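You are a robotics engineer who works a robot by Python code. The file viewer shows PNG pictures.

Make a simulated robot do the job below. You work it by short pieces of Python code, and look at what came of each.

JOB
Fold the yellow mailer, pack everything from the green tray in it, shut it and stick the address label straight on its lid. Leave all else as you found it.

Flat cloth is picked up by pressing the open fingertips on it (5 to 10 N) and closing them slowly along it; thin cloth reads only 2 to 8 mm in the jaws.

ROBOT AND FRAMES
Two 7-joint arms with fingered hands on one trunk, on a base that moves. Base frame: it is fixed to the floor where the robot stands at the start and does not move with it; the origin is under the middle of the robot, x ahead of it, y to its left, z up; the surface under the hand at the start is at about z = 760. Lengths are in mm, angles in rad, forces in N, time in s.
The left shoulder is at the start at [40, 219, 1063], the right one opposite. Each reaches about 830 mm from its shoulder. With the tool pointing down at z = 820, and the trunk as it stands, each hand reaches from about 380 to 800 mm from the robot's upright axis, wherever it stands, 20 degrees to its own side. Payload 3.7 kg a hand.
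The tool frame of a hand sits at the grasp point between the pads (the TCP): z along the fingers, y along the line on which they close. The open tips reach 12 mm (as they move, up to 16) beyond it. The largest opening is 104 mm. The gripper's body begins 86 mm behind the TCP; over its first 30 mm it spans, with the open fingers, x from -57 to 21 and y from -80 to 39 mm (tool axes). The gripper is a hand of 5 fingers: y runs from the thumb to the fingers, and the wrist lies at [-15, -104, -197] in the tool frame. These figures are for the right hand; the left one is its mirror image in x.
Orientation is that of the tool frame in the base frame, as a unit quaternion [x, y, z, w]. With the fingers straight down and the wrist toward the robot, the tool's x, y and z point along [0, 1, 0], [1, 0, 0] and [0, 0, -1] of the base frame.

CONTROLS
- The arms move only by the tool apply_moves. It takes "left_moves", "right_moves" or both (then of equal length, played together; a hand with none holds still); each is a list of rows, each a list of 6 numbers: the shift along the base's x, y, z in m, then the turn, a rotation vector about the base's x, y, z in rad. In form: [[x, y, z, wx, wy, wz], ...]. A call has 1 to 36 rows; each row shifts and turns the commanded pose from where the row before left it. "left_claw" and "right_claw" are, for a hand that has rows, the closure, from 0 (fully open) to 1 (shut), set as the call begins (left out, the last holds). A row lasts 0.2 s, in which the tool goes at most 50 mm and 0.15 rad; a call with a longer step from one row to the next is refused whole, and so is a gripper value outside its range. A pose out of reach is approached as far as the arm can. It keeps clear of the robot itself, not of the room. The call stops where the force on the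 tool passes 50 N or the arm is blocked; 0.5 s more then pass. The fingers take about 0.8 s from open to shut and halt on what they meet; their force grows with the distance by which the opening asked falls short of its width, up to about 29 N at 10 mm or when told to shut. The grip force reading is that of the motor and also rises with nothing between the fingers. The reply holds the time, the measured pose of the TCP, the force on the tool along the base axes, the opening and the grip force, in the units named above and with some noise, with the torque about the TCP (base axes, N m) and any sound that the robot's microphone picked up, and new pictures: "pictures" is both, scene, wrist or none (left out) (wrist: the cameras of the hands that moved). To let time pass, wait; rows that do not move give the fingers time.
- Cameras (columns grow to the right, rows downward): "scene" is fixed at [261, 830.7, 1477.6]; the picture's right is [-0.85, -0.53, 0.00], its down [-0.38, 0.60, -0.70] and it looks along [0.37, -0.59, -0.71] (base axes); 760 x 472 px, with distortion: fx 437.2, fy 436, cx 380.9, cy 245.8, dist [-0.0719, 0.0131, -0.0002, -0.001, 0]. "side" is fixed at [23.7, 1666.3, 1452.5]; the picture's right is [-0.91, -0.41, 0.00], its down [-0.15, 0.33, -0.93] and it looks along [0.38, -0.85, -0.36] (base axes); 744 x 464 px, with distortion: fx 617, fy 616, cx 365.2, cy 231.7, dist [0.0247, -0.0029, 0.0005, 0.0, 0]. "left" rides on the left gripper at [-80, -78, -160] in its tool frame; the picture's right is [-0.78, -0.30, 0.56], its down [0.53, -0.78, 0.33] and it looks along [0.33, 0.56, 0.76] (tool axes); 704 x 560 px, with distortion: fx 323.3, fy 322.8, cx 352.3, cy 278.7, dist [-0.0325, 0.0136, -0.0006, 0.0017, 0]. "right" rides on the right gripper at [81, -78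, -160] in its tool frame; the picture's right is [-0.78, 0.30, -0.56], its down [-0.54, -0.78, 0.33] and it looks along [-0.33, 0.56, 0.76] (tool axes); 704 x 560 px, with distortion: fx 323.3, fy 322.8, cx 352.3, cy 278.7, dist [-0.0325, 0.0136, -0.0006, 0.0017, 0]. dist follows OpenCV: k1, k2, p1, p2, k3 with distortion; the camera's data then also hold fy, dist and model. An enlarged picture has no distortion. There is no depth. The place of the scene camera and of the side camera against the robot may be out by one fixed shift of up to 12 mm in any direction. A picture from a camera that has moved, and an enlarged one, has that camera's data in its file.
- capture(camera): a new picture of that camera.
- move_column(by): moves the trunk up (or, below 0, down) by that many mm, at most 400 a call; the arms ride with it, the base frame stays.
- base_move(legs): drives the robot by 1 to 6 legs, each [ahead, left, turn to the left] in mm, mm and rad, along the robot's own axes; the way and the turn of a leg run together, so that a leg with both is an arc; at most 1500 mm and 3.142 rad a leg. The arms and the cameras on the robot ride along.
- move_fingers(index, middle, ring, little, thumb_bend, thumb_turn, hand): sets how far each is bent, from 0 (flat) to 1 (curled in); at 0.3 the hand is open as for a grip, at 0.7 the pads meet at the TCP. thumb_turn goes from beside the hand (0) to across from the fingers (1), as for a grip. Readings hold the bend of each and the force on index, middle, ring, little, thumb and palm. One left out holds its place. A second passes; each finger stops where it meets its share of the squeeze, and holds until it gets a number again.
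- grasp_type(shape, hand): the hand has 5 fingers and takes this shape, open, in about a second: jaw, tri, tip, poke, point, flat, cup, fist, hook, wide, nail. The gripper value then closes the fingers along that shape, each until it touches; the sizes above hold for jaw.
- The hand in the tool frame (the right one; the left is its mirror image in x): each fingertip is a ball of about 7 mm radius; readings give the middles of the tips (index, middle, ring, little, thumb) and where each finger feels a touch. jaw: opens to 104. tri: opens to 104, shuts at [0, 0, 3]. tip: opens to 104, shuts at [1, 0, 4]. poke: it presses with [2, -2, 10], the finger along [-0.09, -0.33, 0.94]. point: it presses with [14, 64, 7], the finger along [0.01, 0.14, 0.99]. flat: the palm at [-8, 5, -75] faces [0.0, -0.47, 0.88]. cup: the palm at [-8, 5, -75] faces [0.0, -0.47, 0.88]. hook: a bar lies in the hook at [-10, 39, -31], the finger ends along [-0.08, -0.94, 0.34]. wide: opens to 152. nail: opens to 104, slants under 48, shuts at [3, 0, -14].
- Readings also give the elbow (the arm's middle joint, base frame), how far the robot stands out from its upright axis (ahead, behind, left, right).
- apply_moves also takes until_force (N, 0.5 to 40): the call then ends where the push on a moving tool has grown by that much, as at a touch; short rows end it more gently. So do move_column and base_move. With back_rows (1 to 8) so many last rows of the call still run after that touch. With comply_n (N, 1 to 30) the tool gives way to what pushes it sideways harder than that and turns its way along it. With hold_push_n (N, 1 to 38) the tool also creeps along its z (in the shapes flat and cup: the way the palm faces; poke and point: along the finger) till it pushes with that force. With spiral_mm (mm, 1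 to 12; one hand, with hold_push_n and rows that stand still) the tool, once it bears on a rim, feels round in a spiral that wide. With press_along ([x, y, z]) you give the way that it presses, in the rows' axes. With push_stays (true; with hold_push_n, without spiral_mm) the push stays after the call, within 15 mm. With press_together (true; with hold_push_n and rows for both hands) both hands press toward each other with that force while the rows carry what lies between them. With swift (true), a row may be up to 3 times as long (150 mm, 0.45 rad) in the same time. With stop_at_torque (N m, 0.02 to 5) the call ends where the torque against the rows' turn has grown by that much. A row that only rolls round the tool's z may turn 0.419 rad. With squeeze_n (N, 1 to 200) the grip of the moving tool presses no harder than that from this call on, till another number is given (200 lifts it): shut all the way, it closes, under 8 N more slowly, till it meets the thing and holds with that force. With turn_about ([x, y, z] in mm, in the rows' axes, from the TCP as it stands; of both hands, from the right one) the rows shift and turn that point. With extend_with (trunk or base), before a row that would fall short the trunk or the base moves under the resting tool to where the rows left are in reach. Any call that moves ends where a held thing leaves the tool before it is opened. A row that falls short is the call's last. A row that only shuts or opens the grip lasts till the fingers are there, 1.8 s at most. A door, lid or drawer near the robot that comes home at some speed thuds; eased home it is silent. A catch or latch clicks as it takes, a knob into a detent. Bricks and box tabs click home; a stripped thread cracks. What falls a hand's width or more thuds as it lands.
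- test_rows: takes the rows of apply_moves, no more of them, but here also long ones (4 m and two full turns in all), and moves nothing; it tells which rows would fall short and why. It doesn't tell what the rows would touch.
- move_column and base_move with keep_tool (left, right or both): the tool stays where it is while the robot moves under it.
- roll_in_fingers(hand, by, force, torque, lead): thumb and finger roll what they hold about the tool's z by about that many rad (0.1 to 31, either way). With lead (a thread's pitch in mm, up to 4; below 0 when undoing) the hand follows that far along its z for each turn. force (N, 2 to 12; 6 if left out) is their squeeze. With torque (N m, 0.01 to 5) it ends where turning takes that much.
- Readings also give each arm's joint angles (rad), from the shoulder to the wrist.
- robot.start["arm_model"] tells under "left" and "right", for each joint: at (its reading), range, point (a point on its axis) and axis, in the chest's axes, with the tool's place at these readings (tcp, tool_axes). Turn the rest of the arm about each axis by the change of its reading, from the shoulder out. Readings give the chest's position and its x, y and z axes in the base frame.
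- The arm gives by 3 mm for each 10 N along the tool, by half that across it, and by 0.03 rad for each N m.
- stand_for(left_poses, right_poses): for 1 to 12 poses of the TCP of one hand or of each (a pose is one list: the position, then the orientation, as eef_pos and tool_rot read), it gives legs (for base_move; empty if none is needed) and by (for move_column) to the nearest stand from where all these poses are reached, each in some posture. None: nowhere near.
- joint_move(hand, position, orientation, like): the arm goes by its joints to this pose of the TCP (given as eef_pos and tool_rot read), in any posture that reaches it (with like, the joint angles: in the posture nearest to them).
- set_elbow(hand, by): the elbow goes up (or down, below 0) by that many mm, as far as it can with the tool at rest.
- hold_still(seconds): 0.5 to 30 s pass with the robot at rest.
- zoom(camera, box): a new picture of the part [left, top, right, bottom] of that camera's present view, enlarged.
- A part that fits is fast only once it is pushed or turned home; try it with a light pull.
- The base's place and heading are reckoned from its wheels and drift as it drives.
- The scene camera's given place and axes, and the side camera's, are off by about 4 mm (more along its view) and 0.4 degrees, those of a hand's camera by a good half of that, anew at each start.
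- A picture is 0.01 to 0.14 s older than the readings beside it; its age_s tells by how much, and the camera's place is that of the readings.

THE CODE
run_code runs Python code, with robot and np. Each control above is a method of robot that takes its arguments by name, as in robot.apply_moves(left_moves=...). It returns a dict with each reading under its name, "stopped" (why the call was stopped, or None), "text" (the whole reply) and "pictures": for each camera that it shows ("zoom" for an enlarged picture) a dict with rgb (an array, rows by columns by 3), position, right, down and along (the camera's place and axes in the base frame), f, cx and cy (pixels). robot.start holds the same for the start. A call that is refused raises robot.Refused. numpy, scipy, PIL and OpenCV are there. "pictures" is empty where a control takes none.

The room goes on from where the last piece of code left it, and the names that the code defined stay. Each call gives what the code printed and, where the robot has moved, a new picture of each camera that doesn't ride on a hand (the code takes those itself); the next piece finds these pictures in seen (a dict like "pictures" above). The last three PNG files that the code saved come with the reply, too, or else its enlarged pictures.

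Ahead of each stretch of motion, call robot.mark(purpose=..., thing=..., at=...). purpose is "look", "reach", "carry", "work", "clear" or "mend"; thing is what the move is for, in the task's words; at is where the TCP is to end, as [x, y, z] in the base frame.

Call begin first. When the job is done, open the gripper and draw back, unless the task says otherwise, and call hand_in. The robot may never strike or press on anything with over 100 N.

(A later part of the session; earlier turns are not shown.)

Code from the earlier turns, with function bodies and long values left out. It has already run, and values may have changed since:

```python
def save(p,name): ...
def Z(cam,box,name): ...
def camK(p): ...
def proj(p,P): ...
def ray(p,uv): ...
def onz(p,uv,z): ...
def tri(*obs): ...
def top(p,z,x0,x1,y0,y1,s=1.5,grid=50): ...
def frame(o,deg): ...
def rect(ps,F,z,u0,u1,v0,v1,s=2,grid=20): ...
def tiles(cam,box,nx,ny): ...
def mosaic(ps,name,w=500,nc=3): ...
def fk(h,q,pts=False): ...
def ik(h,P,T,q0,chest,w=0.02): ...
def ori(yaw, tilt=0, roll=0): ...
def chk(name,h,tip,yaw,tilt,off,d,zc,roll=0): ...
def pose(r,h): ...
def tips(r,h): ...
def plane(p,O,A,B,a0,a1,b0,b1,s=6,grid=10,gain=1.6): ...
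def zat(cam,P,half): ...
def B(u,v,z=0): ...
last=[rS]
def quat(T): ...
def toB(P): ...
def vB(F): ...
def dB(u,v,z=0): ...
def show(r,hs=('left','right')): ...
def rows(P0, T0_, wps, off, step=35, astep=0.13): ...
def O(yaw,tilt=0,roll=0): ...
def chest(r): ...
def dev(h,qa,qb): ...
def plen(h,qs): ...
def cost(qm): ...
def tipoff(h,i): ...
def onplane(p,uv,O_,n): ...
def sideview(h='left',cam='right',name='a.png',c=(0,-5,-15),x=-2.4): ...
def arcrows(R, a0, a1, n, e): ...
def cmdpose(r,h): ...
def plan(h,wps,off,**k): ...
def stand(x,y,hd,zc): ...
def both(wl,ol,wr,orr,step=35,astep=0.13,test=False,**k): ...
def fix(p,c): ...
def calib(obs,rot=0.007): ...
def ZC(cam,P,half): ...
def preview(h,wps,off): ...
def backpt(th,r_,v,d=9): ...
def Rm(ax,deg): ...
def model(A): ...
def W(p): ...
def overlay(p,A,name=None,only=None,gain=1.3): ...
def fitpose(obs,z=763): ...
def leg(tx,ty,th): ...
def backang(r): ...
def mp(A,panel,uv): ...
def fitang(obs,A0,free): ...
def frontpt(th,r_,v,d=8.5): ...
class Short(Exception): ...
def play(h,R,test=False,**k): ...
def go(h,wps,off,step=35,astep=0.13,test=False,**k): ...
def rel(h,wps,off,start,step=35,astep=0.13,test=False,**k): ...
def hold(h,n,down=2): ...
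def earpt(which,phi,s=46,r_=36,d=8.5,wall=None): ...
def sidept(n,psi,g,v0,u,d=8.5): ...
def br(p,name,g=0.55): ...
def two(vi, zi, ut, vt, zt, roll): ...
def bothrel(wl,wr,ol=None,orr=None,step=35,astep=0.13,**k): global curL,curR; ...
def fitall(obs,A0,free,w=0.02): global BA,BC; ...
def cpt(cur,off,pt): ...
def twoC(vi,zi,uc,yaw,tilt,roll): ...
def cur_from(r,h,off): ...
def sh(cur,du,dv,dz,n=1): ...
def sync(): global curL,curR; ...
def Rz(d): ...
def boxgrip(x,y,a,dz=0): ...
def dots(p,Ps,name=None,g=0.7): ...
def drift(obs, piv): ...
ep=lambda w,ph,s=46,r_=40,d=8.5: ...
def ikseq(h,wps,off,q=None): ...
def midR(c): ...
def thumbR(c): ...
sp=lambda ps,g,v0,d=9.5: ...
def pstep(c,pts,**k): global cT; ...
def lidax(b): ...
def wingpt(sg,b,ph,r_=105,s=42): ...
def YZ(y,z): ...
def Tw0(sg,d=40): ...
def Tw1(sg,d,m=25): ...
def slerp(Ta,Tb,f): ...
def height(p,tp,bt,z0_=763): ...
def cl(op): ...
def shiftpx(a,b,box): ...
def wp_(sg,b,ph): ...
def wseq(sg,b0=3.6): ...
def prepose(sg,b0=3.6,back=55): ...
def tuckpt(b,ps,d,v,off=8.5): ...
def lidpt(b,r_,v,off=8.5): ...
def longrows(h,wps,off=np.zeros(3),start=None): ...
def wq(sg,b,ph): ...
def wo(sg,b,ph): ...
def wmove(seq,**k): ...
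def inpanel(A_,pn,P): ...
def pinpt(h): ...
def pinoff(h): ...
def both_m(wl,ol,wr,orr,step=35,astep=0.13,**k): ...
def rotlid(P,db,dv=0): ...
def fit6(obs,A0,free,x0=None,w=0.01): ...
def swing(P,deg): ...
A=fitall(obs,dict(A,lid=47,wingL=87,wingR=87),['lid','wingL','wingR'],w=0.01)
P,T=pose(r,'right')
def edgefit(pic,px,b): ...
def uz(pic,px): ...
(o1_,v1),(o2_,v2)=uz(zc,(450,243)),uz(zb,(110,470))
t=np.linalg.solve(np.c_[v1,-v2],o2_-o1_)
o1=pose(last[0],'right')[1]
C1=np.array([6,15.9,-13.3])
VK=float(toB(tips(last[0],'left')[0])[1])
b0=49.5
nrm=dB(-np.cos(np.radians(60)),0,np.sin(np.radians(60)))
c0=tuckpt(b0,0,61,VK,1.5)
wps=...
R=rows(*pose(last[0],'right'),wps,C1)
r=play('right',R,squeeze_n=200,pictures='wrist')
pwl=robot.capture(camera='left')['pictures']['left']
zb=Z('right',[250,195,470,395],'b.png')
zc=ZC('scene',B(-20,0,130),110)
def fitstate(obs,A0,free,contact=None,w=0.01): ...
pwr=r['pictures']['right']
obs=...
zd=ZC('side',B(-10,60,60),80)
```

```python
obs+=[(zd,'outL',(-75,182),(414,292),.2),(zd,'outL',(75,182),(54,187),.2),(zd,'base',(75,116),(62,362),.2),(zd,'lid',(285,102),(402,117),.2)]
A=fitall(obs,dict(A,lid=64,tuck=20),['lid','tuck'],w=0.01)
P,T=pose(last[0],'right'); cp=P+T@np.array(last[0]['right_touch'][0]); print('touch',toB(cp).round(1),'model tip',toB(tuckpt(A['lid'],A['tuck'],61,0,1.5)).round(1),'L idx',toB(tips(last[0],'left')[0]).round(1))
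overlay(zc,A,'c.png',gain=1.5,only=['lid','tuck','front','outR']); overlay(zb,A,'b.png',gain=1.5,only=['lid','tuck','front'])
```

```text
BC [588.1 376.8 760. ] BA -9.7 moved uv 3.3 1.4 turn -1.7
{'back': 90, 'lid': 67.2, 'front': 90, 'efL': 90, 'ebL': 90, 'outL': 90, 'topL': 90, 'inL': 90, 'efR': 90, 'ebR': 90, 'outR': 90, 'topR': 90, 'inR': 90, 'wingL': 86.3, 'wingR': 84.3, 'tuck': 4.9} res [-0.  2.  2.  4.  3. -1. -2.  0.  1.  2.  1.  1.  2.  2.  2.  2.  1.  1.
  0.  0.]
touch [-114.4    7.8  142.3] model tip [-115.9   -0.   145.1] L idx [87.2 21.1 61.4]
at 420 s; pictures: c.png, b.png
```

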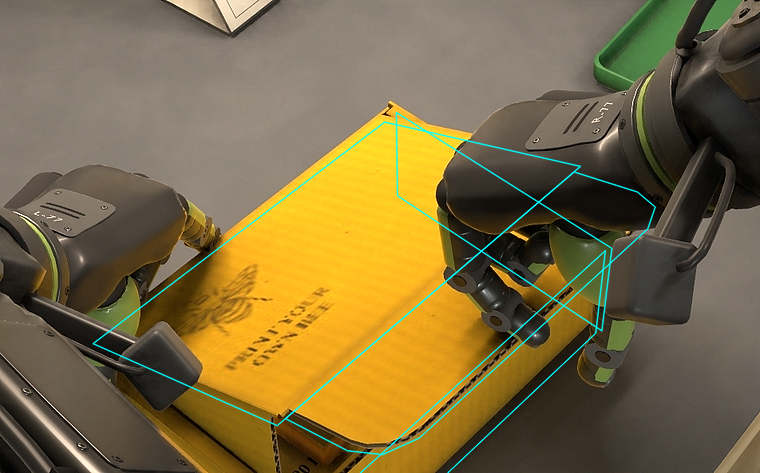

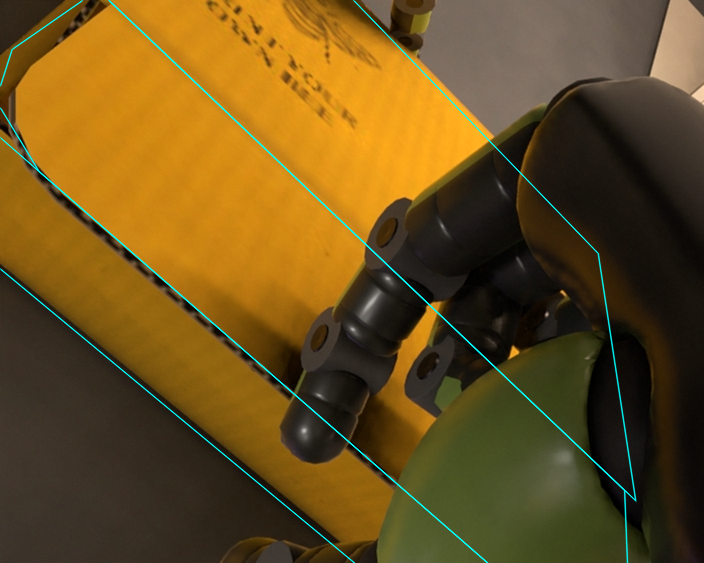

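```python
P,T=pose(last[0],'right'); C2=np.array(last[0]['right_touch'][0]); cp=P+T@C2
wps=[(cp+dB(du,dv,dz),T,1) for du,dv,dz in [(2.5,0.5,-0.8),(5,1,-1.5),(8,1.5,-2),(11,2,-2.5),(14,2.5,-3)]]
r=play('right',rows(P,T,wps,C2)+[[0]*6]*2,pictures='wrist'); show(r,('left',)); print(r.get('right_touch'),r['right_mean force'],r['right_fingertips'],r.get('left_touch'))
pwl=robot.capture(camera='left')['pictures']['left']; br(pwl,'a.png',0.8)
zb=Z('right',[250,195,470,395],'b.png'); br(zb,'b.png',0.7)
zc=ZC('scene',B(-20,0,130),110); br(zc,'c.png',0.7)
```

```text
t 422.2 stopped: None
  right tcpB [-95.5   8.4 137.5] F(uvz) [ 0.1 -0.2  2. ] ff [1.3, 0.0, 0.1, 0.0, 0.0, 0.0] q [ 1.43  0.27 -1.52  1.89  0.8  -1.63  1.56] elb [ 376.   93. 1082.]
     tipsB [[-112.9, 10.6, 153.9], [-98.0, -1.3, 184.5], [-98.0, -17.6, 192.8], [-97.8, -28.4, 200.1], [-132.2, 1.9, 135.2]]
  # right joints allow a turn about the tool's z of: [1.92, -3.84]
t 422.2 stopped: None
  left tcpB [65.7 73.9 49.5] F(uvz) [1.7 0.3 1.7] ff [2.6, 0.1, 0.0, 0.1, 0.8, 0.0] q [ 1.2   0.2  -1.    0.55  1.76 -1.21 -1.32] elb [ 373.  643. 1022.]
     tipsB [[79.9, 28.1, 52.9], [69.5, 88.5, 95.1], [84.0, 98.2, 104.1], [94.4, 103.0, 108.3], [47.2, 129.8, 38.2]]
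  # right joints allow a turn about the tool's z of: [1.92, -3.84]
[[9.0, -22.6, -8.5], None, None, None, None] [0.41, 0.05, 0.44] [[5.2, -16.8, -16.4], [-9.2, -4.3, -47.0], [-25.3, -7.1, -55.2], [-36.0, -8.8, -62.5], [0.0, -37.3, 2.4]] [[-7.6, 43.8, -11.4], None, None, None, [-4.3, -44.1, -26.9]]
at 424 s; pictures: scene, side, a.png, b.png, c.png
```

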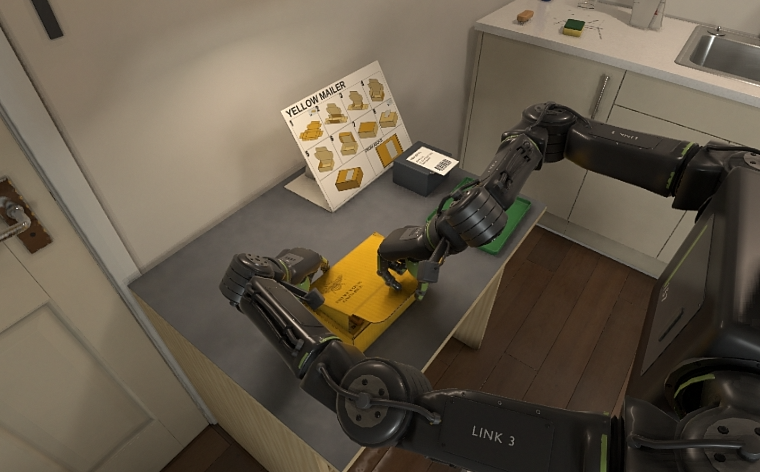

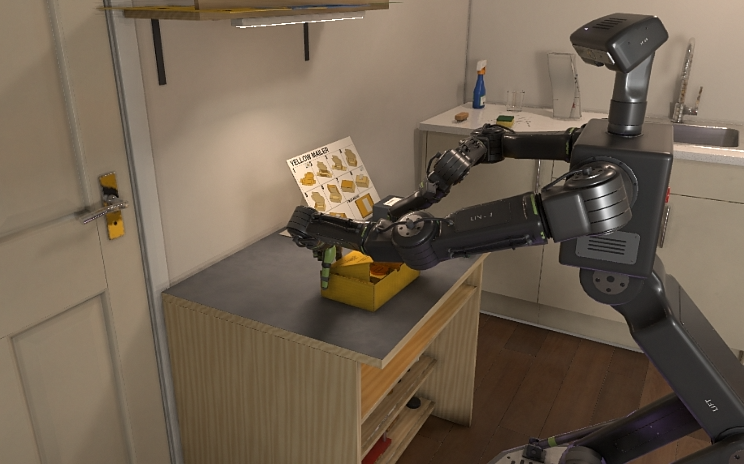

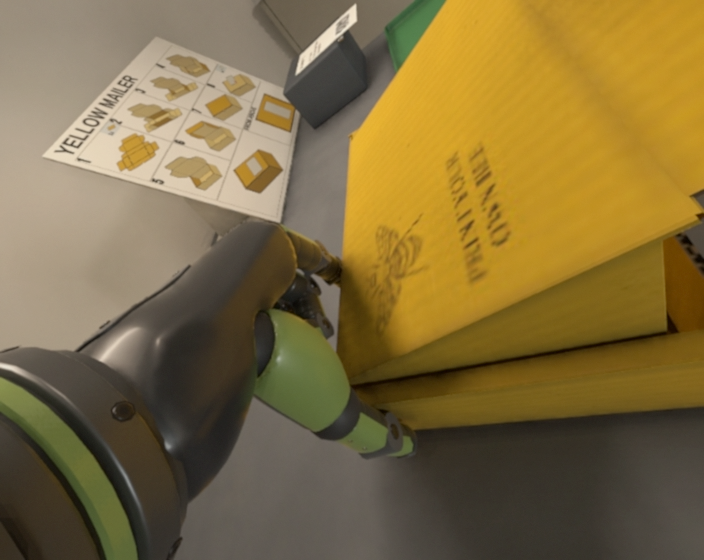

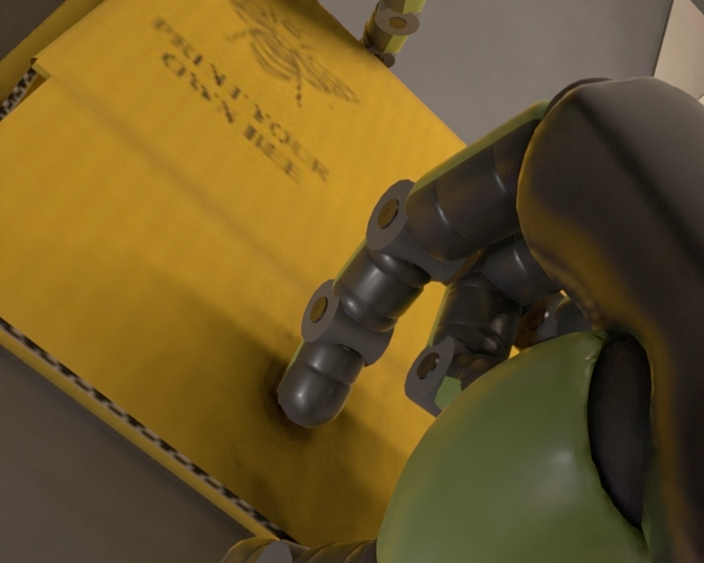

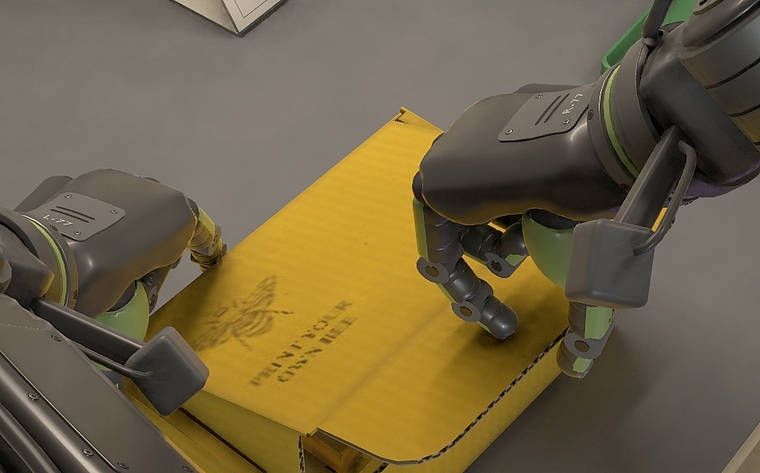

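```python
zd=ZC('side',B(-10,60,60),80); br(zd,'c.png',0.7)
ze=ZC('scene',B(-80,90,125),40); br(ze,'b.png',0.7)
print(last[0]['left_bend'],last[0]['left_fingertips'],last[0]['right_bend'],last[0]['left_gripper_force'])
```

```text
[0.37, 0.93, 0.95, 0.96, 0.34, 0.97] [[-1.1, 47.9, 5.0], [8.3, -4.4, -47.1], [25.1, -7.4, -56.7], [36.5, -7.9, -61.1], [0.3, -59.9, 0.9]] [0.81, 0.93, 0.95, 0.96, 0.49, 1.0] 0.0
at 426 s; pictures: c.png, b.png
```

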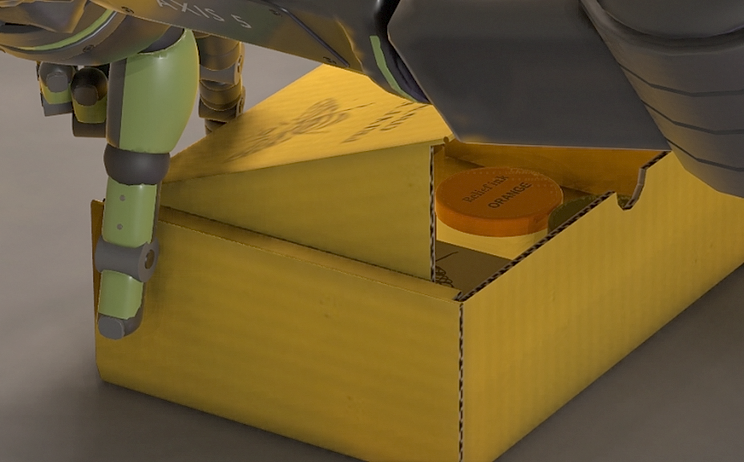

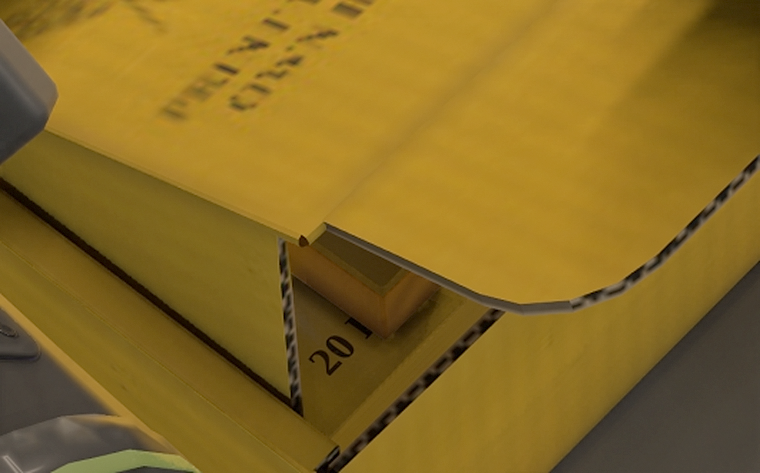

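```python
obs=[(zd,'outL',(-75,182),(457,303),.2),(zd,'outL',(75,182),(91,201),.2),(zd,'base',(75,116),(101,378),.2),(zd,'lid',(285,102),(442,141),.2),(ze,'lid',(284,102),(304,241),.15),(zc,'outR',(75,-182),(402,107),.35),(ze,'wingL',(258,162),(297,414),.15),(pwl,'outR',(75,-182),(352,132),1)]
A=fitall(obs,dict(A,lid=67,tuck=0),['lid'],w=0.01)
for t in (0,5,10):
    At=dict(A,tuck=t); a,b=proj(ze,mp(At,'lid',(200,102))),proj(ze,mp(At,'lid',(284,102))); c,d=proj(ze,mp(At,'tuck',(285,99))),proj(ze,mp(At,'tuck',(324,99))); e=proj(ze,mp(At,'tuck',(346,70)))
    print(t,np.degrees(np.arctan2(*(b-a)[::-1])).round(1),np.degrees(np.arctan2(*(d-c)[::-1])).round(1),b.round(),c.round(),d.round(),e.round())
g=np.asarray(ze['rgb']).astype(float).sum(2)
P,T=pose(last[0],'right'); print(toB(P+T@np.array(last[0]['right_touch'][0])).round(1), toB(tips(last[0],'left')).round(1))
overlay(ze,dict(A,tuck=0),'b.png',gain=1.5,only=['lid','tuck','front','wingL'])
```

```text
BC [585.1 372.1 760. ] BA -8.8 moved uv -2.2 -5.1 turn 0.9
{'back': 90, 'lid': 69.6, 'front': 90, 'efL': 90, 'ebL': 90, 'outL': 90, 'topL': 90, 'inL': 90, 'efR': 90, 'ebR': 90, 'outR': 90, 'topR': 90, 'inR': 90, 'wingL': 86.3, 'wingR': 84.3, 'tuck': 0} res [ 1.  1.  1. -0. -1. -1.  1. -0. -0. -2.  3.  1. -1.  4. -3. -1.]
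0 24.7 24.5 [301. 229.] [316. 220.] [469. 289.] [674. 222.]
5 24.7 28.1 [301. 229.] [317. 220.] [474. 304.] [681. 246.]
10 24.7 31.2 [301. 229.] [317. 221.] [478. 318.] [686. 268.]
[-116.8   20.3  146. ] [[ 82.6  32.   52.9]
 [ 73.1  92.5  95.1]
 [ 87.7 102.  104.1]
 [ 98.2 106.7 108.3]
 [ 51.4 134.2  38.2]]
at 426 s; pictures: b.png
```

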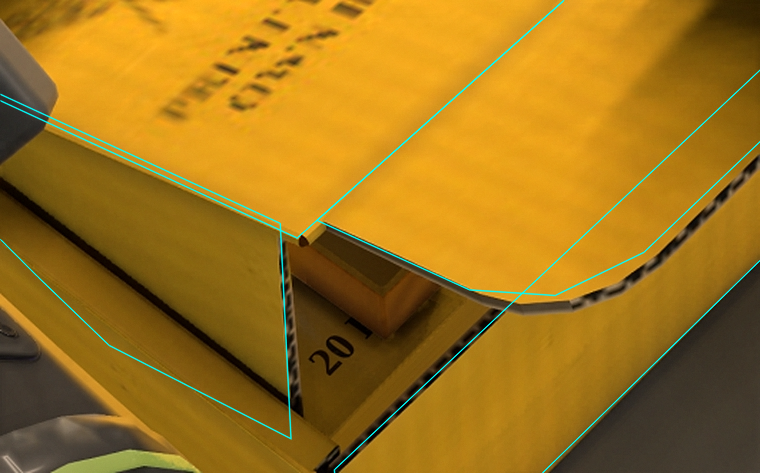

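```python
def tuckax(b,ps):
    rh,nh=lidax(b); p=np.radians(ps); return np.cos(p)*rh+np.sin(p)*nh, np.sin(p)*rh-np.cos(p)*nh
def T7(b,ps,kap=16,om=8):
    t,no=tuckax(b,ps); k,w=np.radians(kap),np.radians(om); vv=np.cos(w)*np.array([0,1.,0])-np.sin(w)*t
    return YZ(np.cos(k)*no+np.sin(k)*vv,np.cos(k)*vv-np.sin(k)*no)
DP,VP=39,-83
seq7=[(52,0,0),(51,5,10),(50,12,18),(49,20,26),(48,32,28),(47,44,28),(47,56,28),(47,68,28),(47,78,28)]
w7=[(tuckpt(b,p,DP,VP,0),T7(b,p+g),1) for b,p,g in seq7]
opn=np.array([0.8,-1,3.2]); P,T=pose(last[0],'right')
T70=w7[0][1]; pre7=w7[0][0]-T70[:,2]*42
path=[(B(-88,0,215),T),(B(-85,-70,240),slerp(T,T70,0.4)),(B(-76,-135,218),slerp(T,T70,0.85)),(pre7,T70)]
q=ikseq('right',path+w7[::2],opn)
parts={'cam':(81,-78,-160),'wrist':(-15,-104,-197),'thIP':(0,-20,-20),'thMCP':(0,-36,-52),'little':(-45,18,-50),'palm':(-58,20,-90),'ixPIP':(8,32,-30)}
for w in w7[::2]: print({k:toB(w[0]+w[1]@(np.array(p)-opn)).round(0).tolist() for k,p in parts.items()})
print(robot.test_rows(right_moves=longrows('right',path+w7,opn))['text'])
```

```text
ik [-88.  -0. 215.] [ 1.56  0.3  -1.39  1.89  0.97 -1.72  1.47] 0 0.0
  ik [-85. -70. 240.] [ 1.32  0.92 -1.23  2.26  0.85 -1.    1.32] 0 0.0
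  ik [ -76. -135.  218.] [ 1.11  1.24 -1.47  1.99  0.57  0.33  1.36] 0 0.0
  ik [ -67. -123.  194.] [ 0.98  1.09 -1.45  1.76  0.59  0.66  1.27] 0 0.0
  ik [-70. -83. 182.] [ 0.93  0.99 -1.42  1.76  0.62  0.58  1.18] 0 0.0
  ik [-70. -83. 180.] [ 0.87  0.93 -1.35  1.65  0.47  0.8   0.85] 0 0.0
  ik [-71. -83. 172.] [ 0.85  0.87 -1.3   1.53  0.29  1.01  0.53] 0 0.0
  ik [-69. -83. 158.] [ 0.85  0.81 -1.28  1.41  0.13  1.17  0.25] 0 0.0
  ik [-63. -83. 145.] [ 0.87  0.75 -1.26  1.29 -0.03  1.3  -0.02] 0 0.0
{'cam': [-170.0, -248.0, 223.0], 'wrist': [-109.0, -304.0, 156.0], 'thIP': [-80.0, -110.0, 174.0], 'thMCP': [-88.0, -145.0, 172.0], 'little': [-19.0, -135.0, 184.0], 'palm': [-5.0, -174.0, 189.0], 'ixPIP': [-53.0, -105.0, 220.0]}
{'cam': [-178.0, -248.0, 169.0], 'wrist': [-93.0, -304.0, 139.0], 'thIP': [-76.0, -110.0, 169.0], 'thMCP': [-81.0, -145.0, 163.0], 'little': [-26.0, -135.0, 205.0], 'palm': [-17.0, -174.0, 217.0], 'ixPIP': [-74.0, -105.0, 222.0]}
{'cam': [-161.0, -248.0, 112.0], 'wrist': [-72.0, -304.0, 126.0], 'thIP': [-70.0, -110.0, 160.0], 'thMCP': [-73.0, -145.0, 152.0], 'little': [-44.0, -135.0, 215.0], 'palm': [-41.0, -174.0, 230.0], 'ixPIP': [-94.0, -105.0, 208.0]}
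{'cam': [-129.0, -248.0, 68.0], 'wrist': [-52.0, -304.0, 115.0], 'thIP': [-64.0, -110.0, 147.0], 'thMCP': [-63.0, -145.0, 139.0], 'little': [-61.0, -135.0, 209.0], 'palm': [-64.0, -174.0, 223.0], 'ixPIP': [-104.0, -105.0, 182.0]}
{'cam': [-84.0, -248.0, 39.0], 'wrist': [-31.0, -304.0, 111.0], 'thIP': [-54.0, -110.0, 137.0], 'thMCP': [-50.0, -145.0, 129.0], 'little': [-75.0, -135.0, 194.0], 'palm': [-83.0, -174.0, 207.0], 'ixPIP': [-104.0, -105.0, 154.0]}
every row is in reach
right fingertips at the last pose, as now bent (base frame): [[506.0, 291.0, 900.0], [493.0, 251.0, 912.0], [499.0, 239.0, 925.0], [502.0, 230.0, 934.0], [538.0, 285.0, 888.0]]
at 426 s; pictures: scene, side
```

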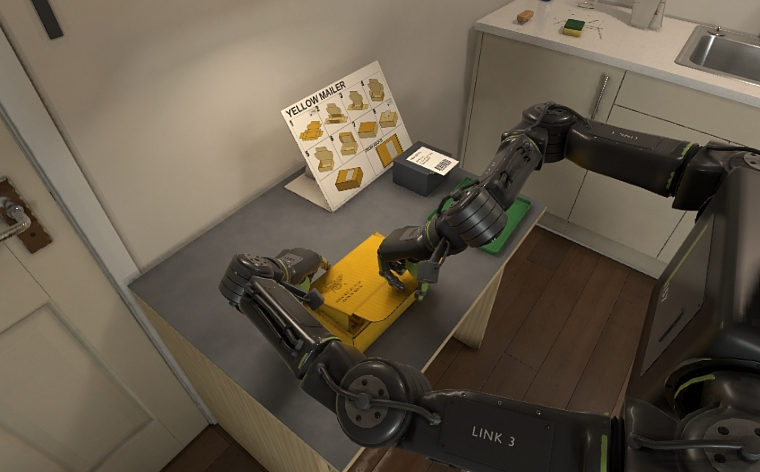

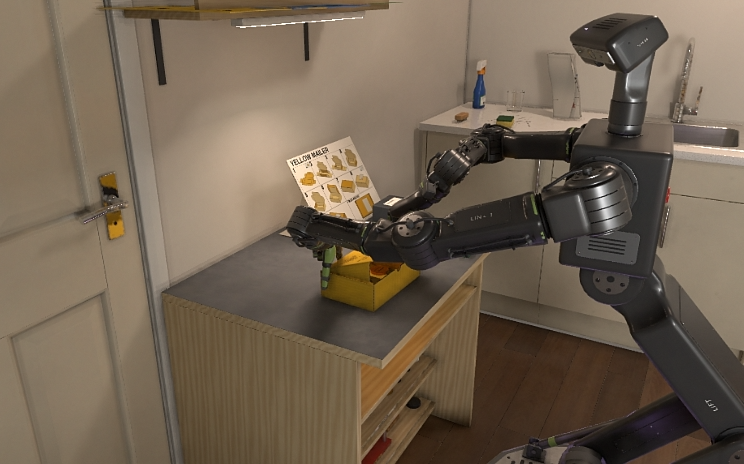

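```python
def T7(b,ps,kap=18,om=4):
    t,no=tuckax(b,ps); k,w=np.radians(kap),np.radians(om); vv=np.cos(w)*np.array([0,1.,0])-np.sin(w)*t
    return YZ(np.cos(k)*no+np.sin(k)*vv,np.cos(k)*vv-np.sin(k)*no)
P,T=pose(last[0],'right'); T70=T7(53,0); p70=tuckpt(53,0,DP,VP,0); pre7=p70-T70[:,2]*48
robot.mark(purpose='mend',thing='tuck flap of the mailer lid, new grip at its right end',at=[float(x) for x in pre7])
ti=tips(last[0],'right')[0]; oi=np.array(last[0]['right_fingertips'][0])
r=play('right',rows(P,T,[(rotlid(ti,-d),T,1) for d in (3,7,11,15,19)]+[(rotlid(ti,-22)+dB(0,-6,10),T,1),(rotlid(ti,-22)+dB(0,-25,32),slerp(T,T70,0.09),1)],oi))
path=[(B(-78,-85,238),slerp(T,T70,0.45)),(B(-72,-138,218),slerp(T,T70,0.85)),(pre7,T70,2)]
r=go('right',path,opn,astep=0.145,right_claw=0.68,pictures='wrist'); show(r,('left',)); print(r['right_fingertips'])
pwr=r['pictures']['right']; pwl=robot.capture(camera='left')['pictures']['left']
overlay(pwr,dict(A,lid=53),'b.png',only=['lid','tuck','wingR','front','outR']); overlay(pwl,dict(A,lid=53),'a.png',only=['lid','tuck','wingL','outL'])
```

```text
t 428.1 stopped: None
  right tcpB [-48.3  -8.3 232. ] F(uvz) [-0.3 -0.1 -0.6] ff [0.0, 0.0, 0.0, 0.1, 0.0, 0.0] q [ 1.55  0.42 -1.35  1.88  0.94 -1.53  1.35] elb [ 365.   45. 1120.]
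     tipsB [[-58.3, -6.4, 240.7], [-51.9, -23.3, 277.5], [-51.3, -40.4, 283.9], [-50.7, -52.0, 290.0], [-84.5, -16.4, 227.5]]
  # right joints allow a turn about the tool's z of: [2.269, -2.967]
t 432.4 stopped: None
  right tcpB [ -64.8 -130.2  193.3] F(uvz) [ 0.   0.4 -0.4] ff [0.1, 0.0, 0.1, 0.0, 0.0, 0.0] q [ 0.26  0.53 -0.14  1.66  2.23 -0.96 -0.74] elb [158.  -0. 863.]
     tipsB [[-51.8, -119.5, 209.3], [-53.5, -176.7, 198.1], [-41.2, -186.5, 188.6], [-32.7, -194.6, 183.0], [-79.8, -136.2, 173.7]]
  # right joints allow a turn about the tool's z of: [0.698, -2.269]
t 432.4 stopped: None
  left tcpB [68.4 77.6 50.1] F(uvz) [ 0.  -0.2  0.4] ff [0.0, 0.1, 0.0, 0.0, 0.0, 0.0] q [ 1.2   0.19 -1.    0.53  1.76 -1.21 -1.34] elb [ 370.  638. 1024.]
     tipsB [[85.4, 22.8, 58.4], [72.5, 91.9, 95.7], [87.2, 101.3, 104.7], [97.7, 105.9, 109.0], [51.1, 133.4, 38.3]]
  # right joints allow a turn about the tool's z of: [0.698, -2.269]
[[0.1, 22.9, 3.8], [-9.2, -4.3, -47.0], [-25.3, -7.1, -55.2], [-36.0, -8.8, -62.5], [-0.3, -25.3, 2.1]]
at 432 s; pictures: scene, side, b.png, a.png
```

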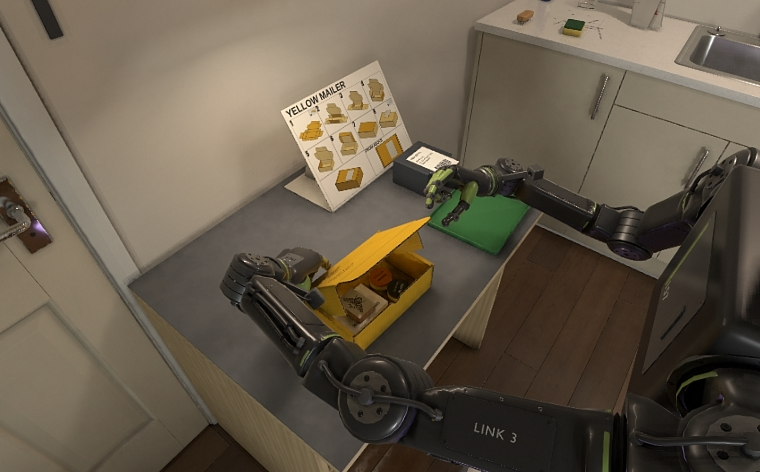

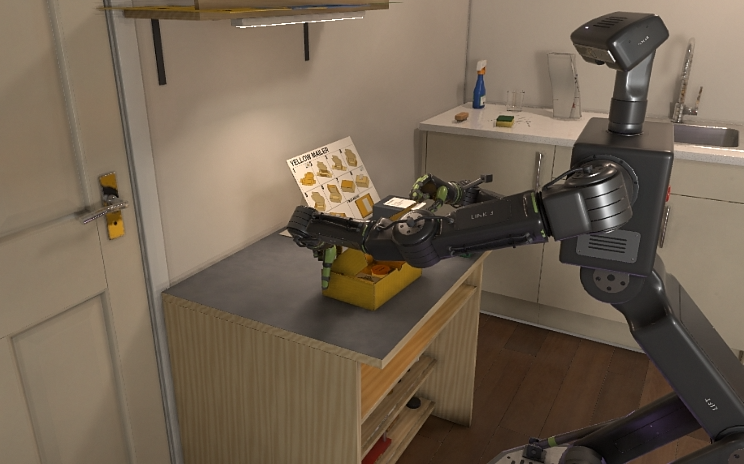

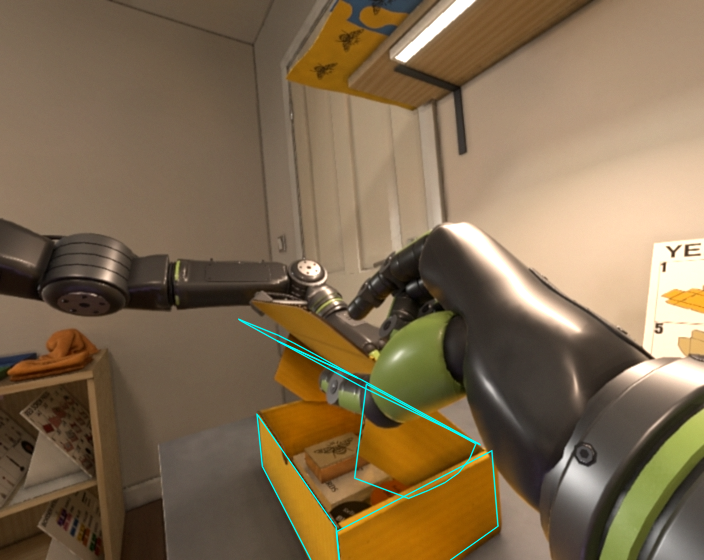

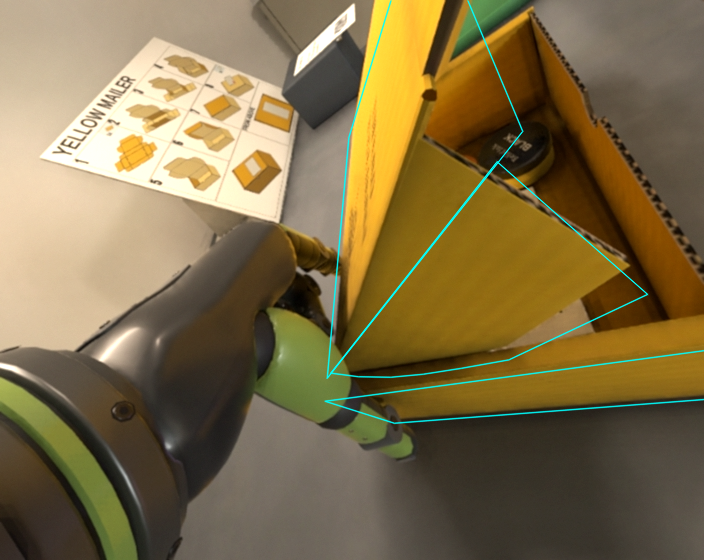

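```python
zc=ZC('scene',B(-20,0,130),110); br(zc,'c.png',0.7); zb=Z('right',[230,270,510,560],'b.png'); zd=ZC('side',B(-10,60,60),80); br(zd,'a.png',0.7)
```

```text
at 432 s; pictures: c.png, b.png, a.png
```

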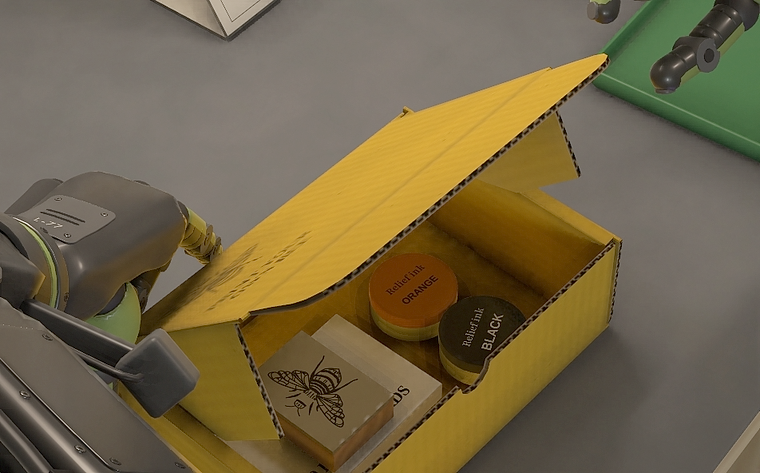

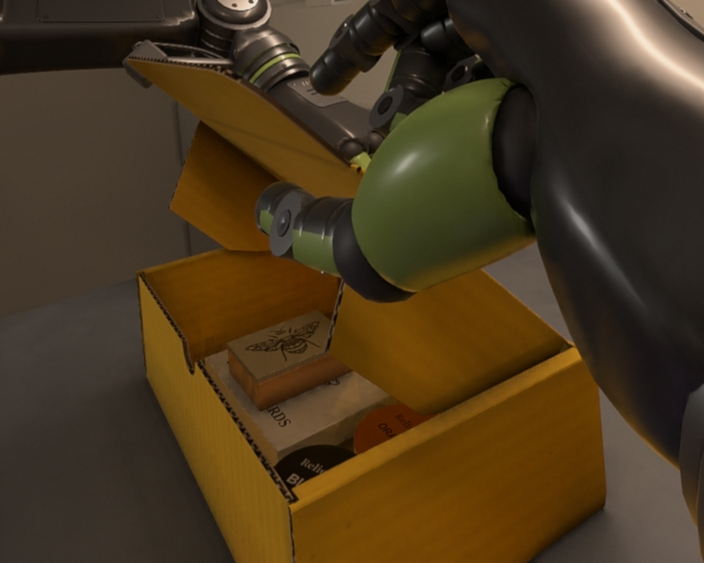

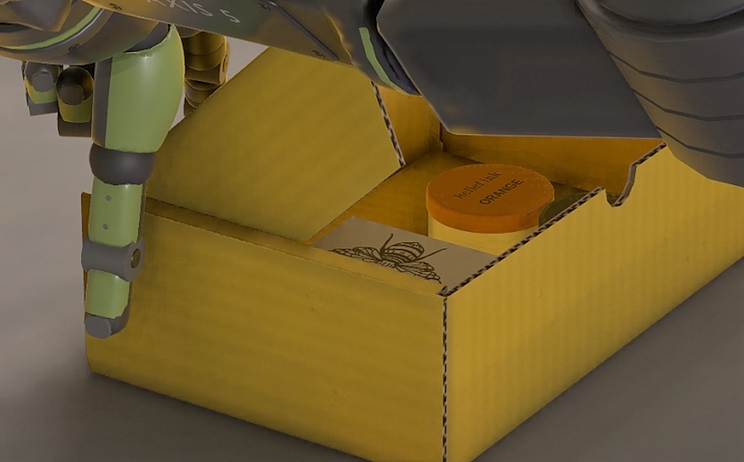

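```python
obs=[(zd,'outL',(-75,182),(441,297),.15),(zd,'wingL',(258,162),(402,166),.15),(zc,'lid',(284,102),(238,323),.3),(zc,'outR',(75,-182),(405,108),.3),(zc,'outR',(-75,-182),(622,240),.3),(zc,'base',(-75,-116),(610,323),.3),(zc,'wingL',(258,162),(281,438),.3),(zc,'wingR',(258,-162),(579,175),.3),
(zb,'outL',(-75,182),(136,273),.5),(zb,'outR',(-75,-182),(293,512),.5),(zb,'base',(75,-116),(605,505),.4),(zb,'wingL',(258,162),(171,208),.5),(zb,'wingR',(258,-162),(329,351),.5),(zb,'lid',(284,-102),(357,170),.5),(pwl,'lid',(284,102),(428,94),.3),(pwl,'wingL',(258,162),(628,264),.3)]
A=fitall(obs,dict(A,lid=45,tuck=0),['lid','wingL','wingR'],w=0.01)
overlay(zb,A,'b.png',gain=1.6,only=['lid','tuck','wingR','front','outR'])
b7=A['lid']; print(toB(tips(last[0],'left')).round(1))
seq7=[(0,0),(4,9),(11,17),(19,25),(31,28),(43,28),(55,28),(67,28),(78,28)]
w7=[(tuckpt(b7,p,DP,VP,0),T7(b7,p+g),1) for p,g in seq7]
ikseq('right',w7[::2],opn); print(robot.test_rows(right_moves=longrows('right',w7,opn))['text'])
for w in w7[::4]: print({k:toB(w[0]+w[1]@(np.array(p)-opn)).round(0).tolist() for k,p in parts.items()})
```

```text
BC [584.6 369.  760. ] BA -8.8 moved uv -0.1 -3.1 turn 0.0
{'back': 90, 'lid': 46.4, 'front': 90, 'efL': 90, 'ebL': 90, 'outL': 90, 'topL': 90, 'inL': 90, 'efR': 90, 'ebR': 90, 'outR': 90, 'topR': 90, 'inR': 90, 'wingL': 85.3, 'wingR': 86.8, 'tuck': 0} res [ 1.  1.  0.  1.  1. -1. -1.  1. -1.  1. -0.  0.  0.  1. -1.  1. -2.  2.
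 -1. -1.  1. -2. -3.  2. -1.  2.  1.  0. -3. -0. -1. -0.]
[[ 85.5  25.8  58.4]
 [ 72.7  94.9  95.7]
 [ 87.3 104.4 104.7]
 [ 97.8 109.  109. ]
 [ 51.2 136.4  38.3]]
  ik [-58. -83. 195.] [ 0.33  0.5  -0.26  1.67  2.15 -0.84 -0.59] 0 0.0
  ik [-63. -83. 189.] [ 0.32  0.38 -0.15  1.59  2.18 -1.06 -1.13] 0 0.0
  ik [-68. -83. 177.] [ 0.35  0.31 -0.1   1.5   2.19 -1.31 -1.68] 0 0.0
  ik [-68. -83. 160.] [ 0.39  0.28 -0.08  1.41  2.15 -1.5  -2.1 ] 0 0.0
  ik [-62. -83. 146.] [ 0.44  0.27 -0.09  1.33  2.08 -1.63 -2.5 ] 0 0.0
every row is in reach
right fingertips at the last pose, as now bent (base frame): [[493.0, 307.0, 918.0], [496.0, 249.0, 918.0], [502.0, 238.0, 931.0], [505.0, 229.0, 941.0], [530.0, 285.0, 896.0]]
{'cam': [-141.0, -256.0, 242.0], 'wrist': [-83.0, -306.0, 169.0], 'thIP': [-67.0, -111.0, 188.0], 'thMCP': [-72.0, -146.0, 186.0], 'little': [-4.0, -131.0, 191.0], 'palm': [14.0, -169.0, 194.0], 'ixPIP': [-36.0, -104.0, 231.0]}
{'cam': [-151.0, -256.0, 130.0], 'wrist': [-58.0, -306.0, 142.0], 'thIP': [-66.0, -111.0, 166.0], 'thMCP': [-67.0, -146.0, 160.0], 'little': [-36.0, -131.0, 221.0], 'palm': [-30.0, -169.0, 238.0], 'ixPIP': [-88.0, -104.0, 214.0]}
{'cam': [-85.0, -256.0, 54.0], 'wrist': [-30.0, -306.0, 130.0], 'thIP': [-53.0, -111.0, 140.0], 'thMCP': [-50.0, -146.0, 135.0], 'little': [-73.0, -131.0, 200.0], 'palm': [-81.0, -169.0, 216.0], 'ixPIP': [-103.0, -104.0, 158.0]}
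at 432 s; pictures: scene, side, b.png
```

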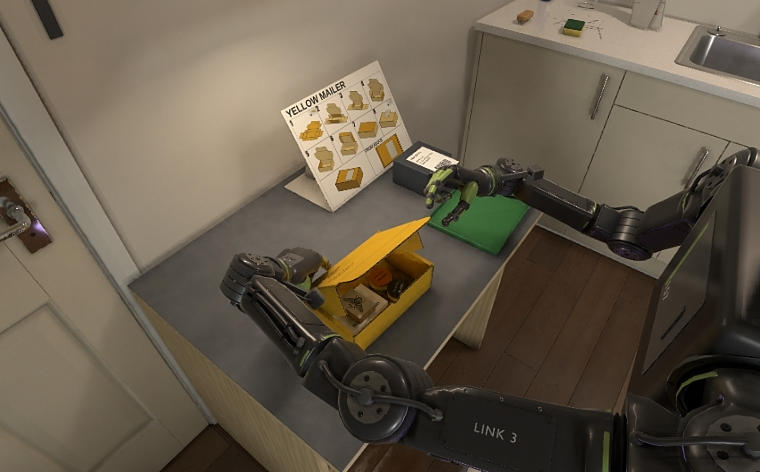

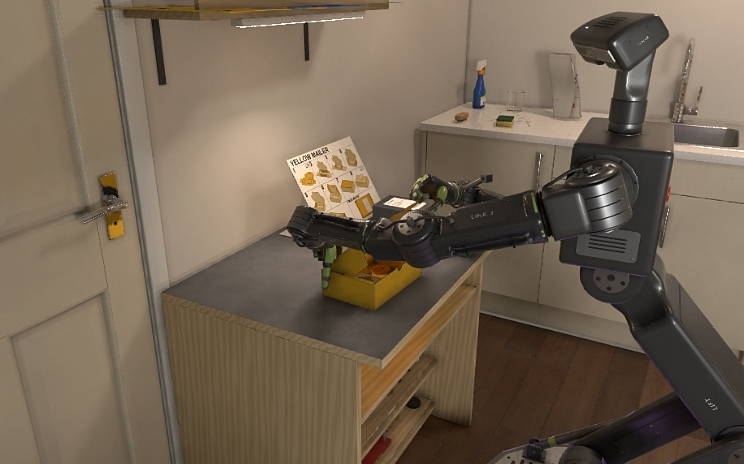

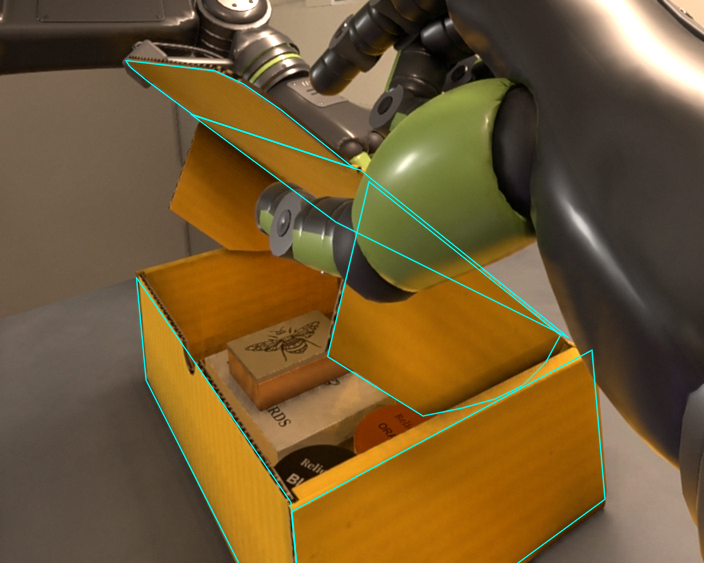

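```python
T70=w7[0][1]; p70=w7[0][0]
robot.mark(purpose='work',thing='tuck flap of the mailer lid',at=[float(x) for x in w7[-1][0]])
r=go('right',[(p70-T70[:,2]*30,T70,2),(p70-T70[:,2]*10,T70,1),(p70,T70,2)],opn)
r=robot.apply_moves(right_moves=[[0]*6]*3,right_claw=1.0,squeeze_n=200); show(r,('right',)); print(r['right_gripper_force'],r.get('right_touch'),r['right_fingertips'])
print('in tuck',(inpanel(A,'tuck',pinpt('right'))-[284,0,1.5]).round(1))
o7=pinoff('right'); d7=pinpt('right')-p70
r=play('right',rows(*pose(r,'right'),[(w[0]+d7*[1,1,1]+dB(1.5,0,0),w[1],2) for w in w7[1:5]],o7),pictures='wrist'); show(r,('left',)); print(r['right_torque'],r.get('right_touch'),r['right_fingertips'])
pwr=r['pictures']['right']; pwl=robot.capture(camera='left')['pictures']['left']; At=dict(A,tuck=31)
overlay(pwr,At,'b.png',only=['lid','tuck','front','outR']); overlay(pwl,At,'a.png',only=['lid','tuck','wingL','outL'])
```

```text
t 433.7 stopped: None
  right tcpB [-54.3 -85.1 195.9] F(uvz) [-1.2  0.3 -0.1] ff [0.0, 0.0, 0.0, 0.1, 0.0, 0.0] q [ 0.33  0.5  -0.27  1.67  2.17 -0.83 -0.61] elb [178.  10. 866.]
     tipsB [[-39.6, -74.5, 210.4], [-42.9, -131.7, 199.3], [-31.8, -141.5, 188.6], [-24.0, -149.7, 182.0], [-71.4, -90.9, 178.0]]
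  # right joints allow a turn about the tool's z of: [0.524, -2.443]
t 435.8 stopped: None
  right tcpB [-53.9 -85.5 196. ] F(uvz) [ 0.3 -0.1 -0.1] ff [26.0, 0.0, 0.0, 0.1, 26.5, 0.0] q [ 0.32  0.5  -0.26  1.67  2.17 -0.83 -0.61] elb [177.   9. 868.]
     tipsB [[-53.2, -80.5, 199.2], [-40.8, -138.9, 201.9], [-30.7, -147.7, 191.1], [-22.8, -154.7, 183.9], [-59.9, -85.9, 189.1]]
  # right joints allow a turn about the tool's z of: [0.524, -2.443]
28.8 [[2.5, -0.7, 4.1], None, None, None, [-0.1, -4.2, 0.1]] [[2.0, 4.2, 3.7], [-9.2, -3.2, -54.5], [-24.5, -6.4, -61.6], [-35.7, -8.1, -67.6], [-0.5, -8.8, 2.4]]
in tuck [ 37.8 -83.2  -0.2]
t 438.5 stopped: None
  right tcpB [-64.7 -84.9 180.3] F(uvz) [ 1.   0.5 -0.1] ff [27.4, 0.0, 0.0, 0.0, 27.2, 0.0] q [ 0.35  0.3  -0.09  1.5   2.19 -1.31 -1.67] elb [192.  65. 849.]
     tipsB [[-67.0, -79.9, 182.6], [-65.4, -142.1, 197.5], [-48.2, -151.1, 201.2], [-37.3, -155.5, 203.3], [-67.7, -84.0, 171.8]]
  # right joints allow a turn about the tool's z of: [1.047, -1.92]
t 438.5 stopped: None
  left tcpB [68.7 80.7 50.2] F(uvz) [-0.4  0.7 -0.4] ff [0.0, 0.0, 0.0, 0.0, 0.1, 0.0] q [ 1.2   0.19 -1.    0.53  1.76 -1.21 -1.33] elb [ 373.  641. 1022.]
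     tipsB [[85.7, 26.0, 58.5], [72.8, 95.1, 95.8], [87.5, 104.5, 104.8], [98.0, 109.1, 109.1], [51.4, 136.5, 38.4]]
  # right joints allow a turn about the tool's z of: [1.047, -1.92]
[0.09, 0.1, -0.05] [[3.8, 1.9, 4.8], None, None, None, [3.0, -4.4, 1.7]] [[2.0, 4.2, 3.7], [-8.0, -1.6, -59.2], [-26.1, -4.8, -66.2], [-37.5, -6.6, -69.4], [5.2, -6.9, 2.8]]
at 439 s; pictures: scene, side, b.png, a.png
```

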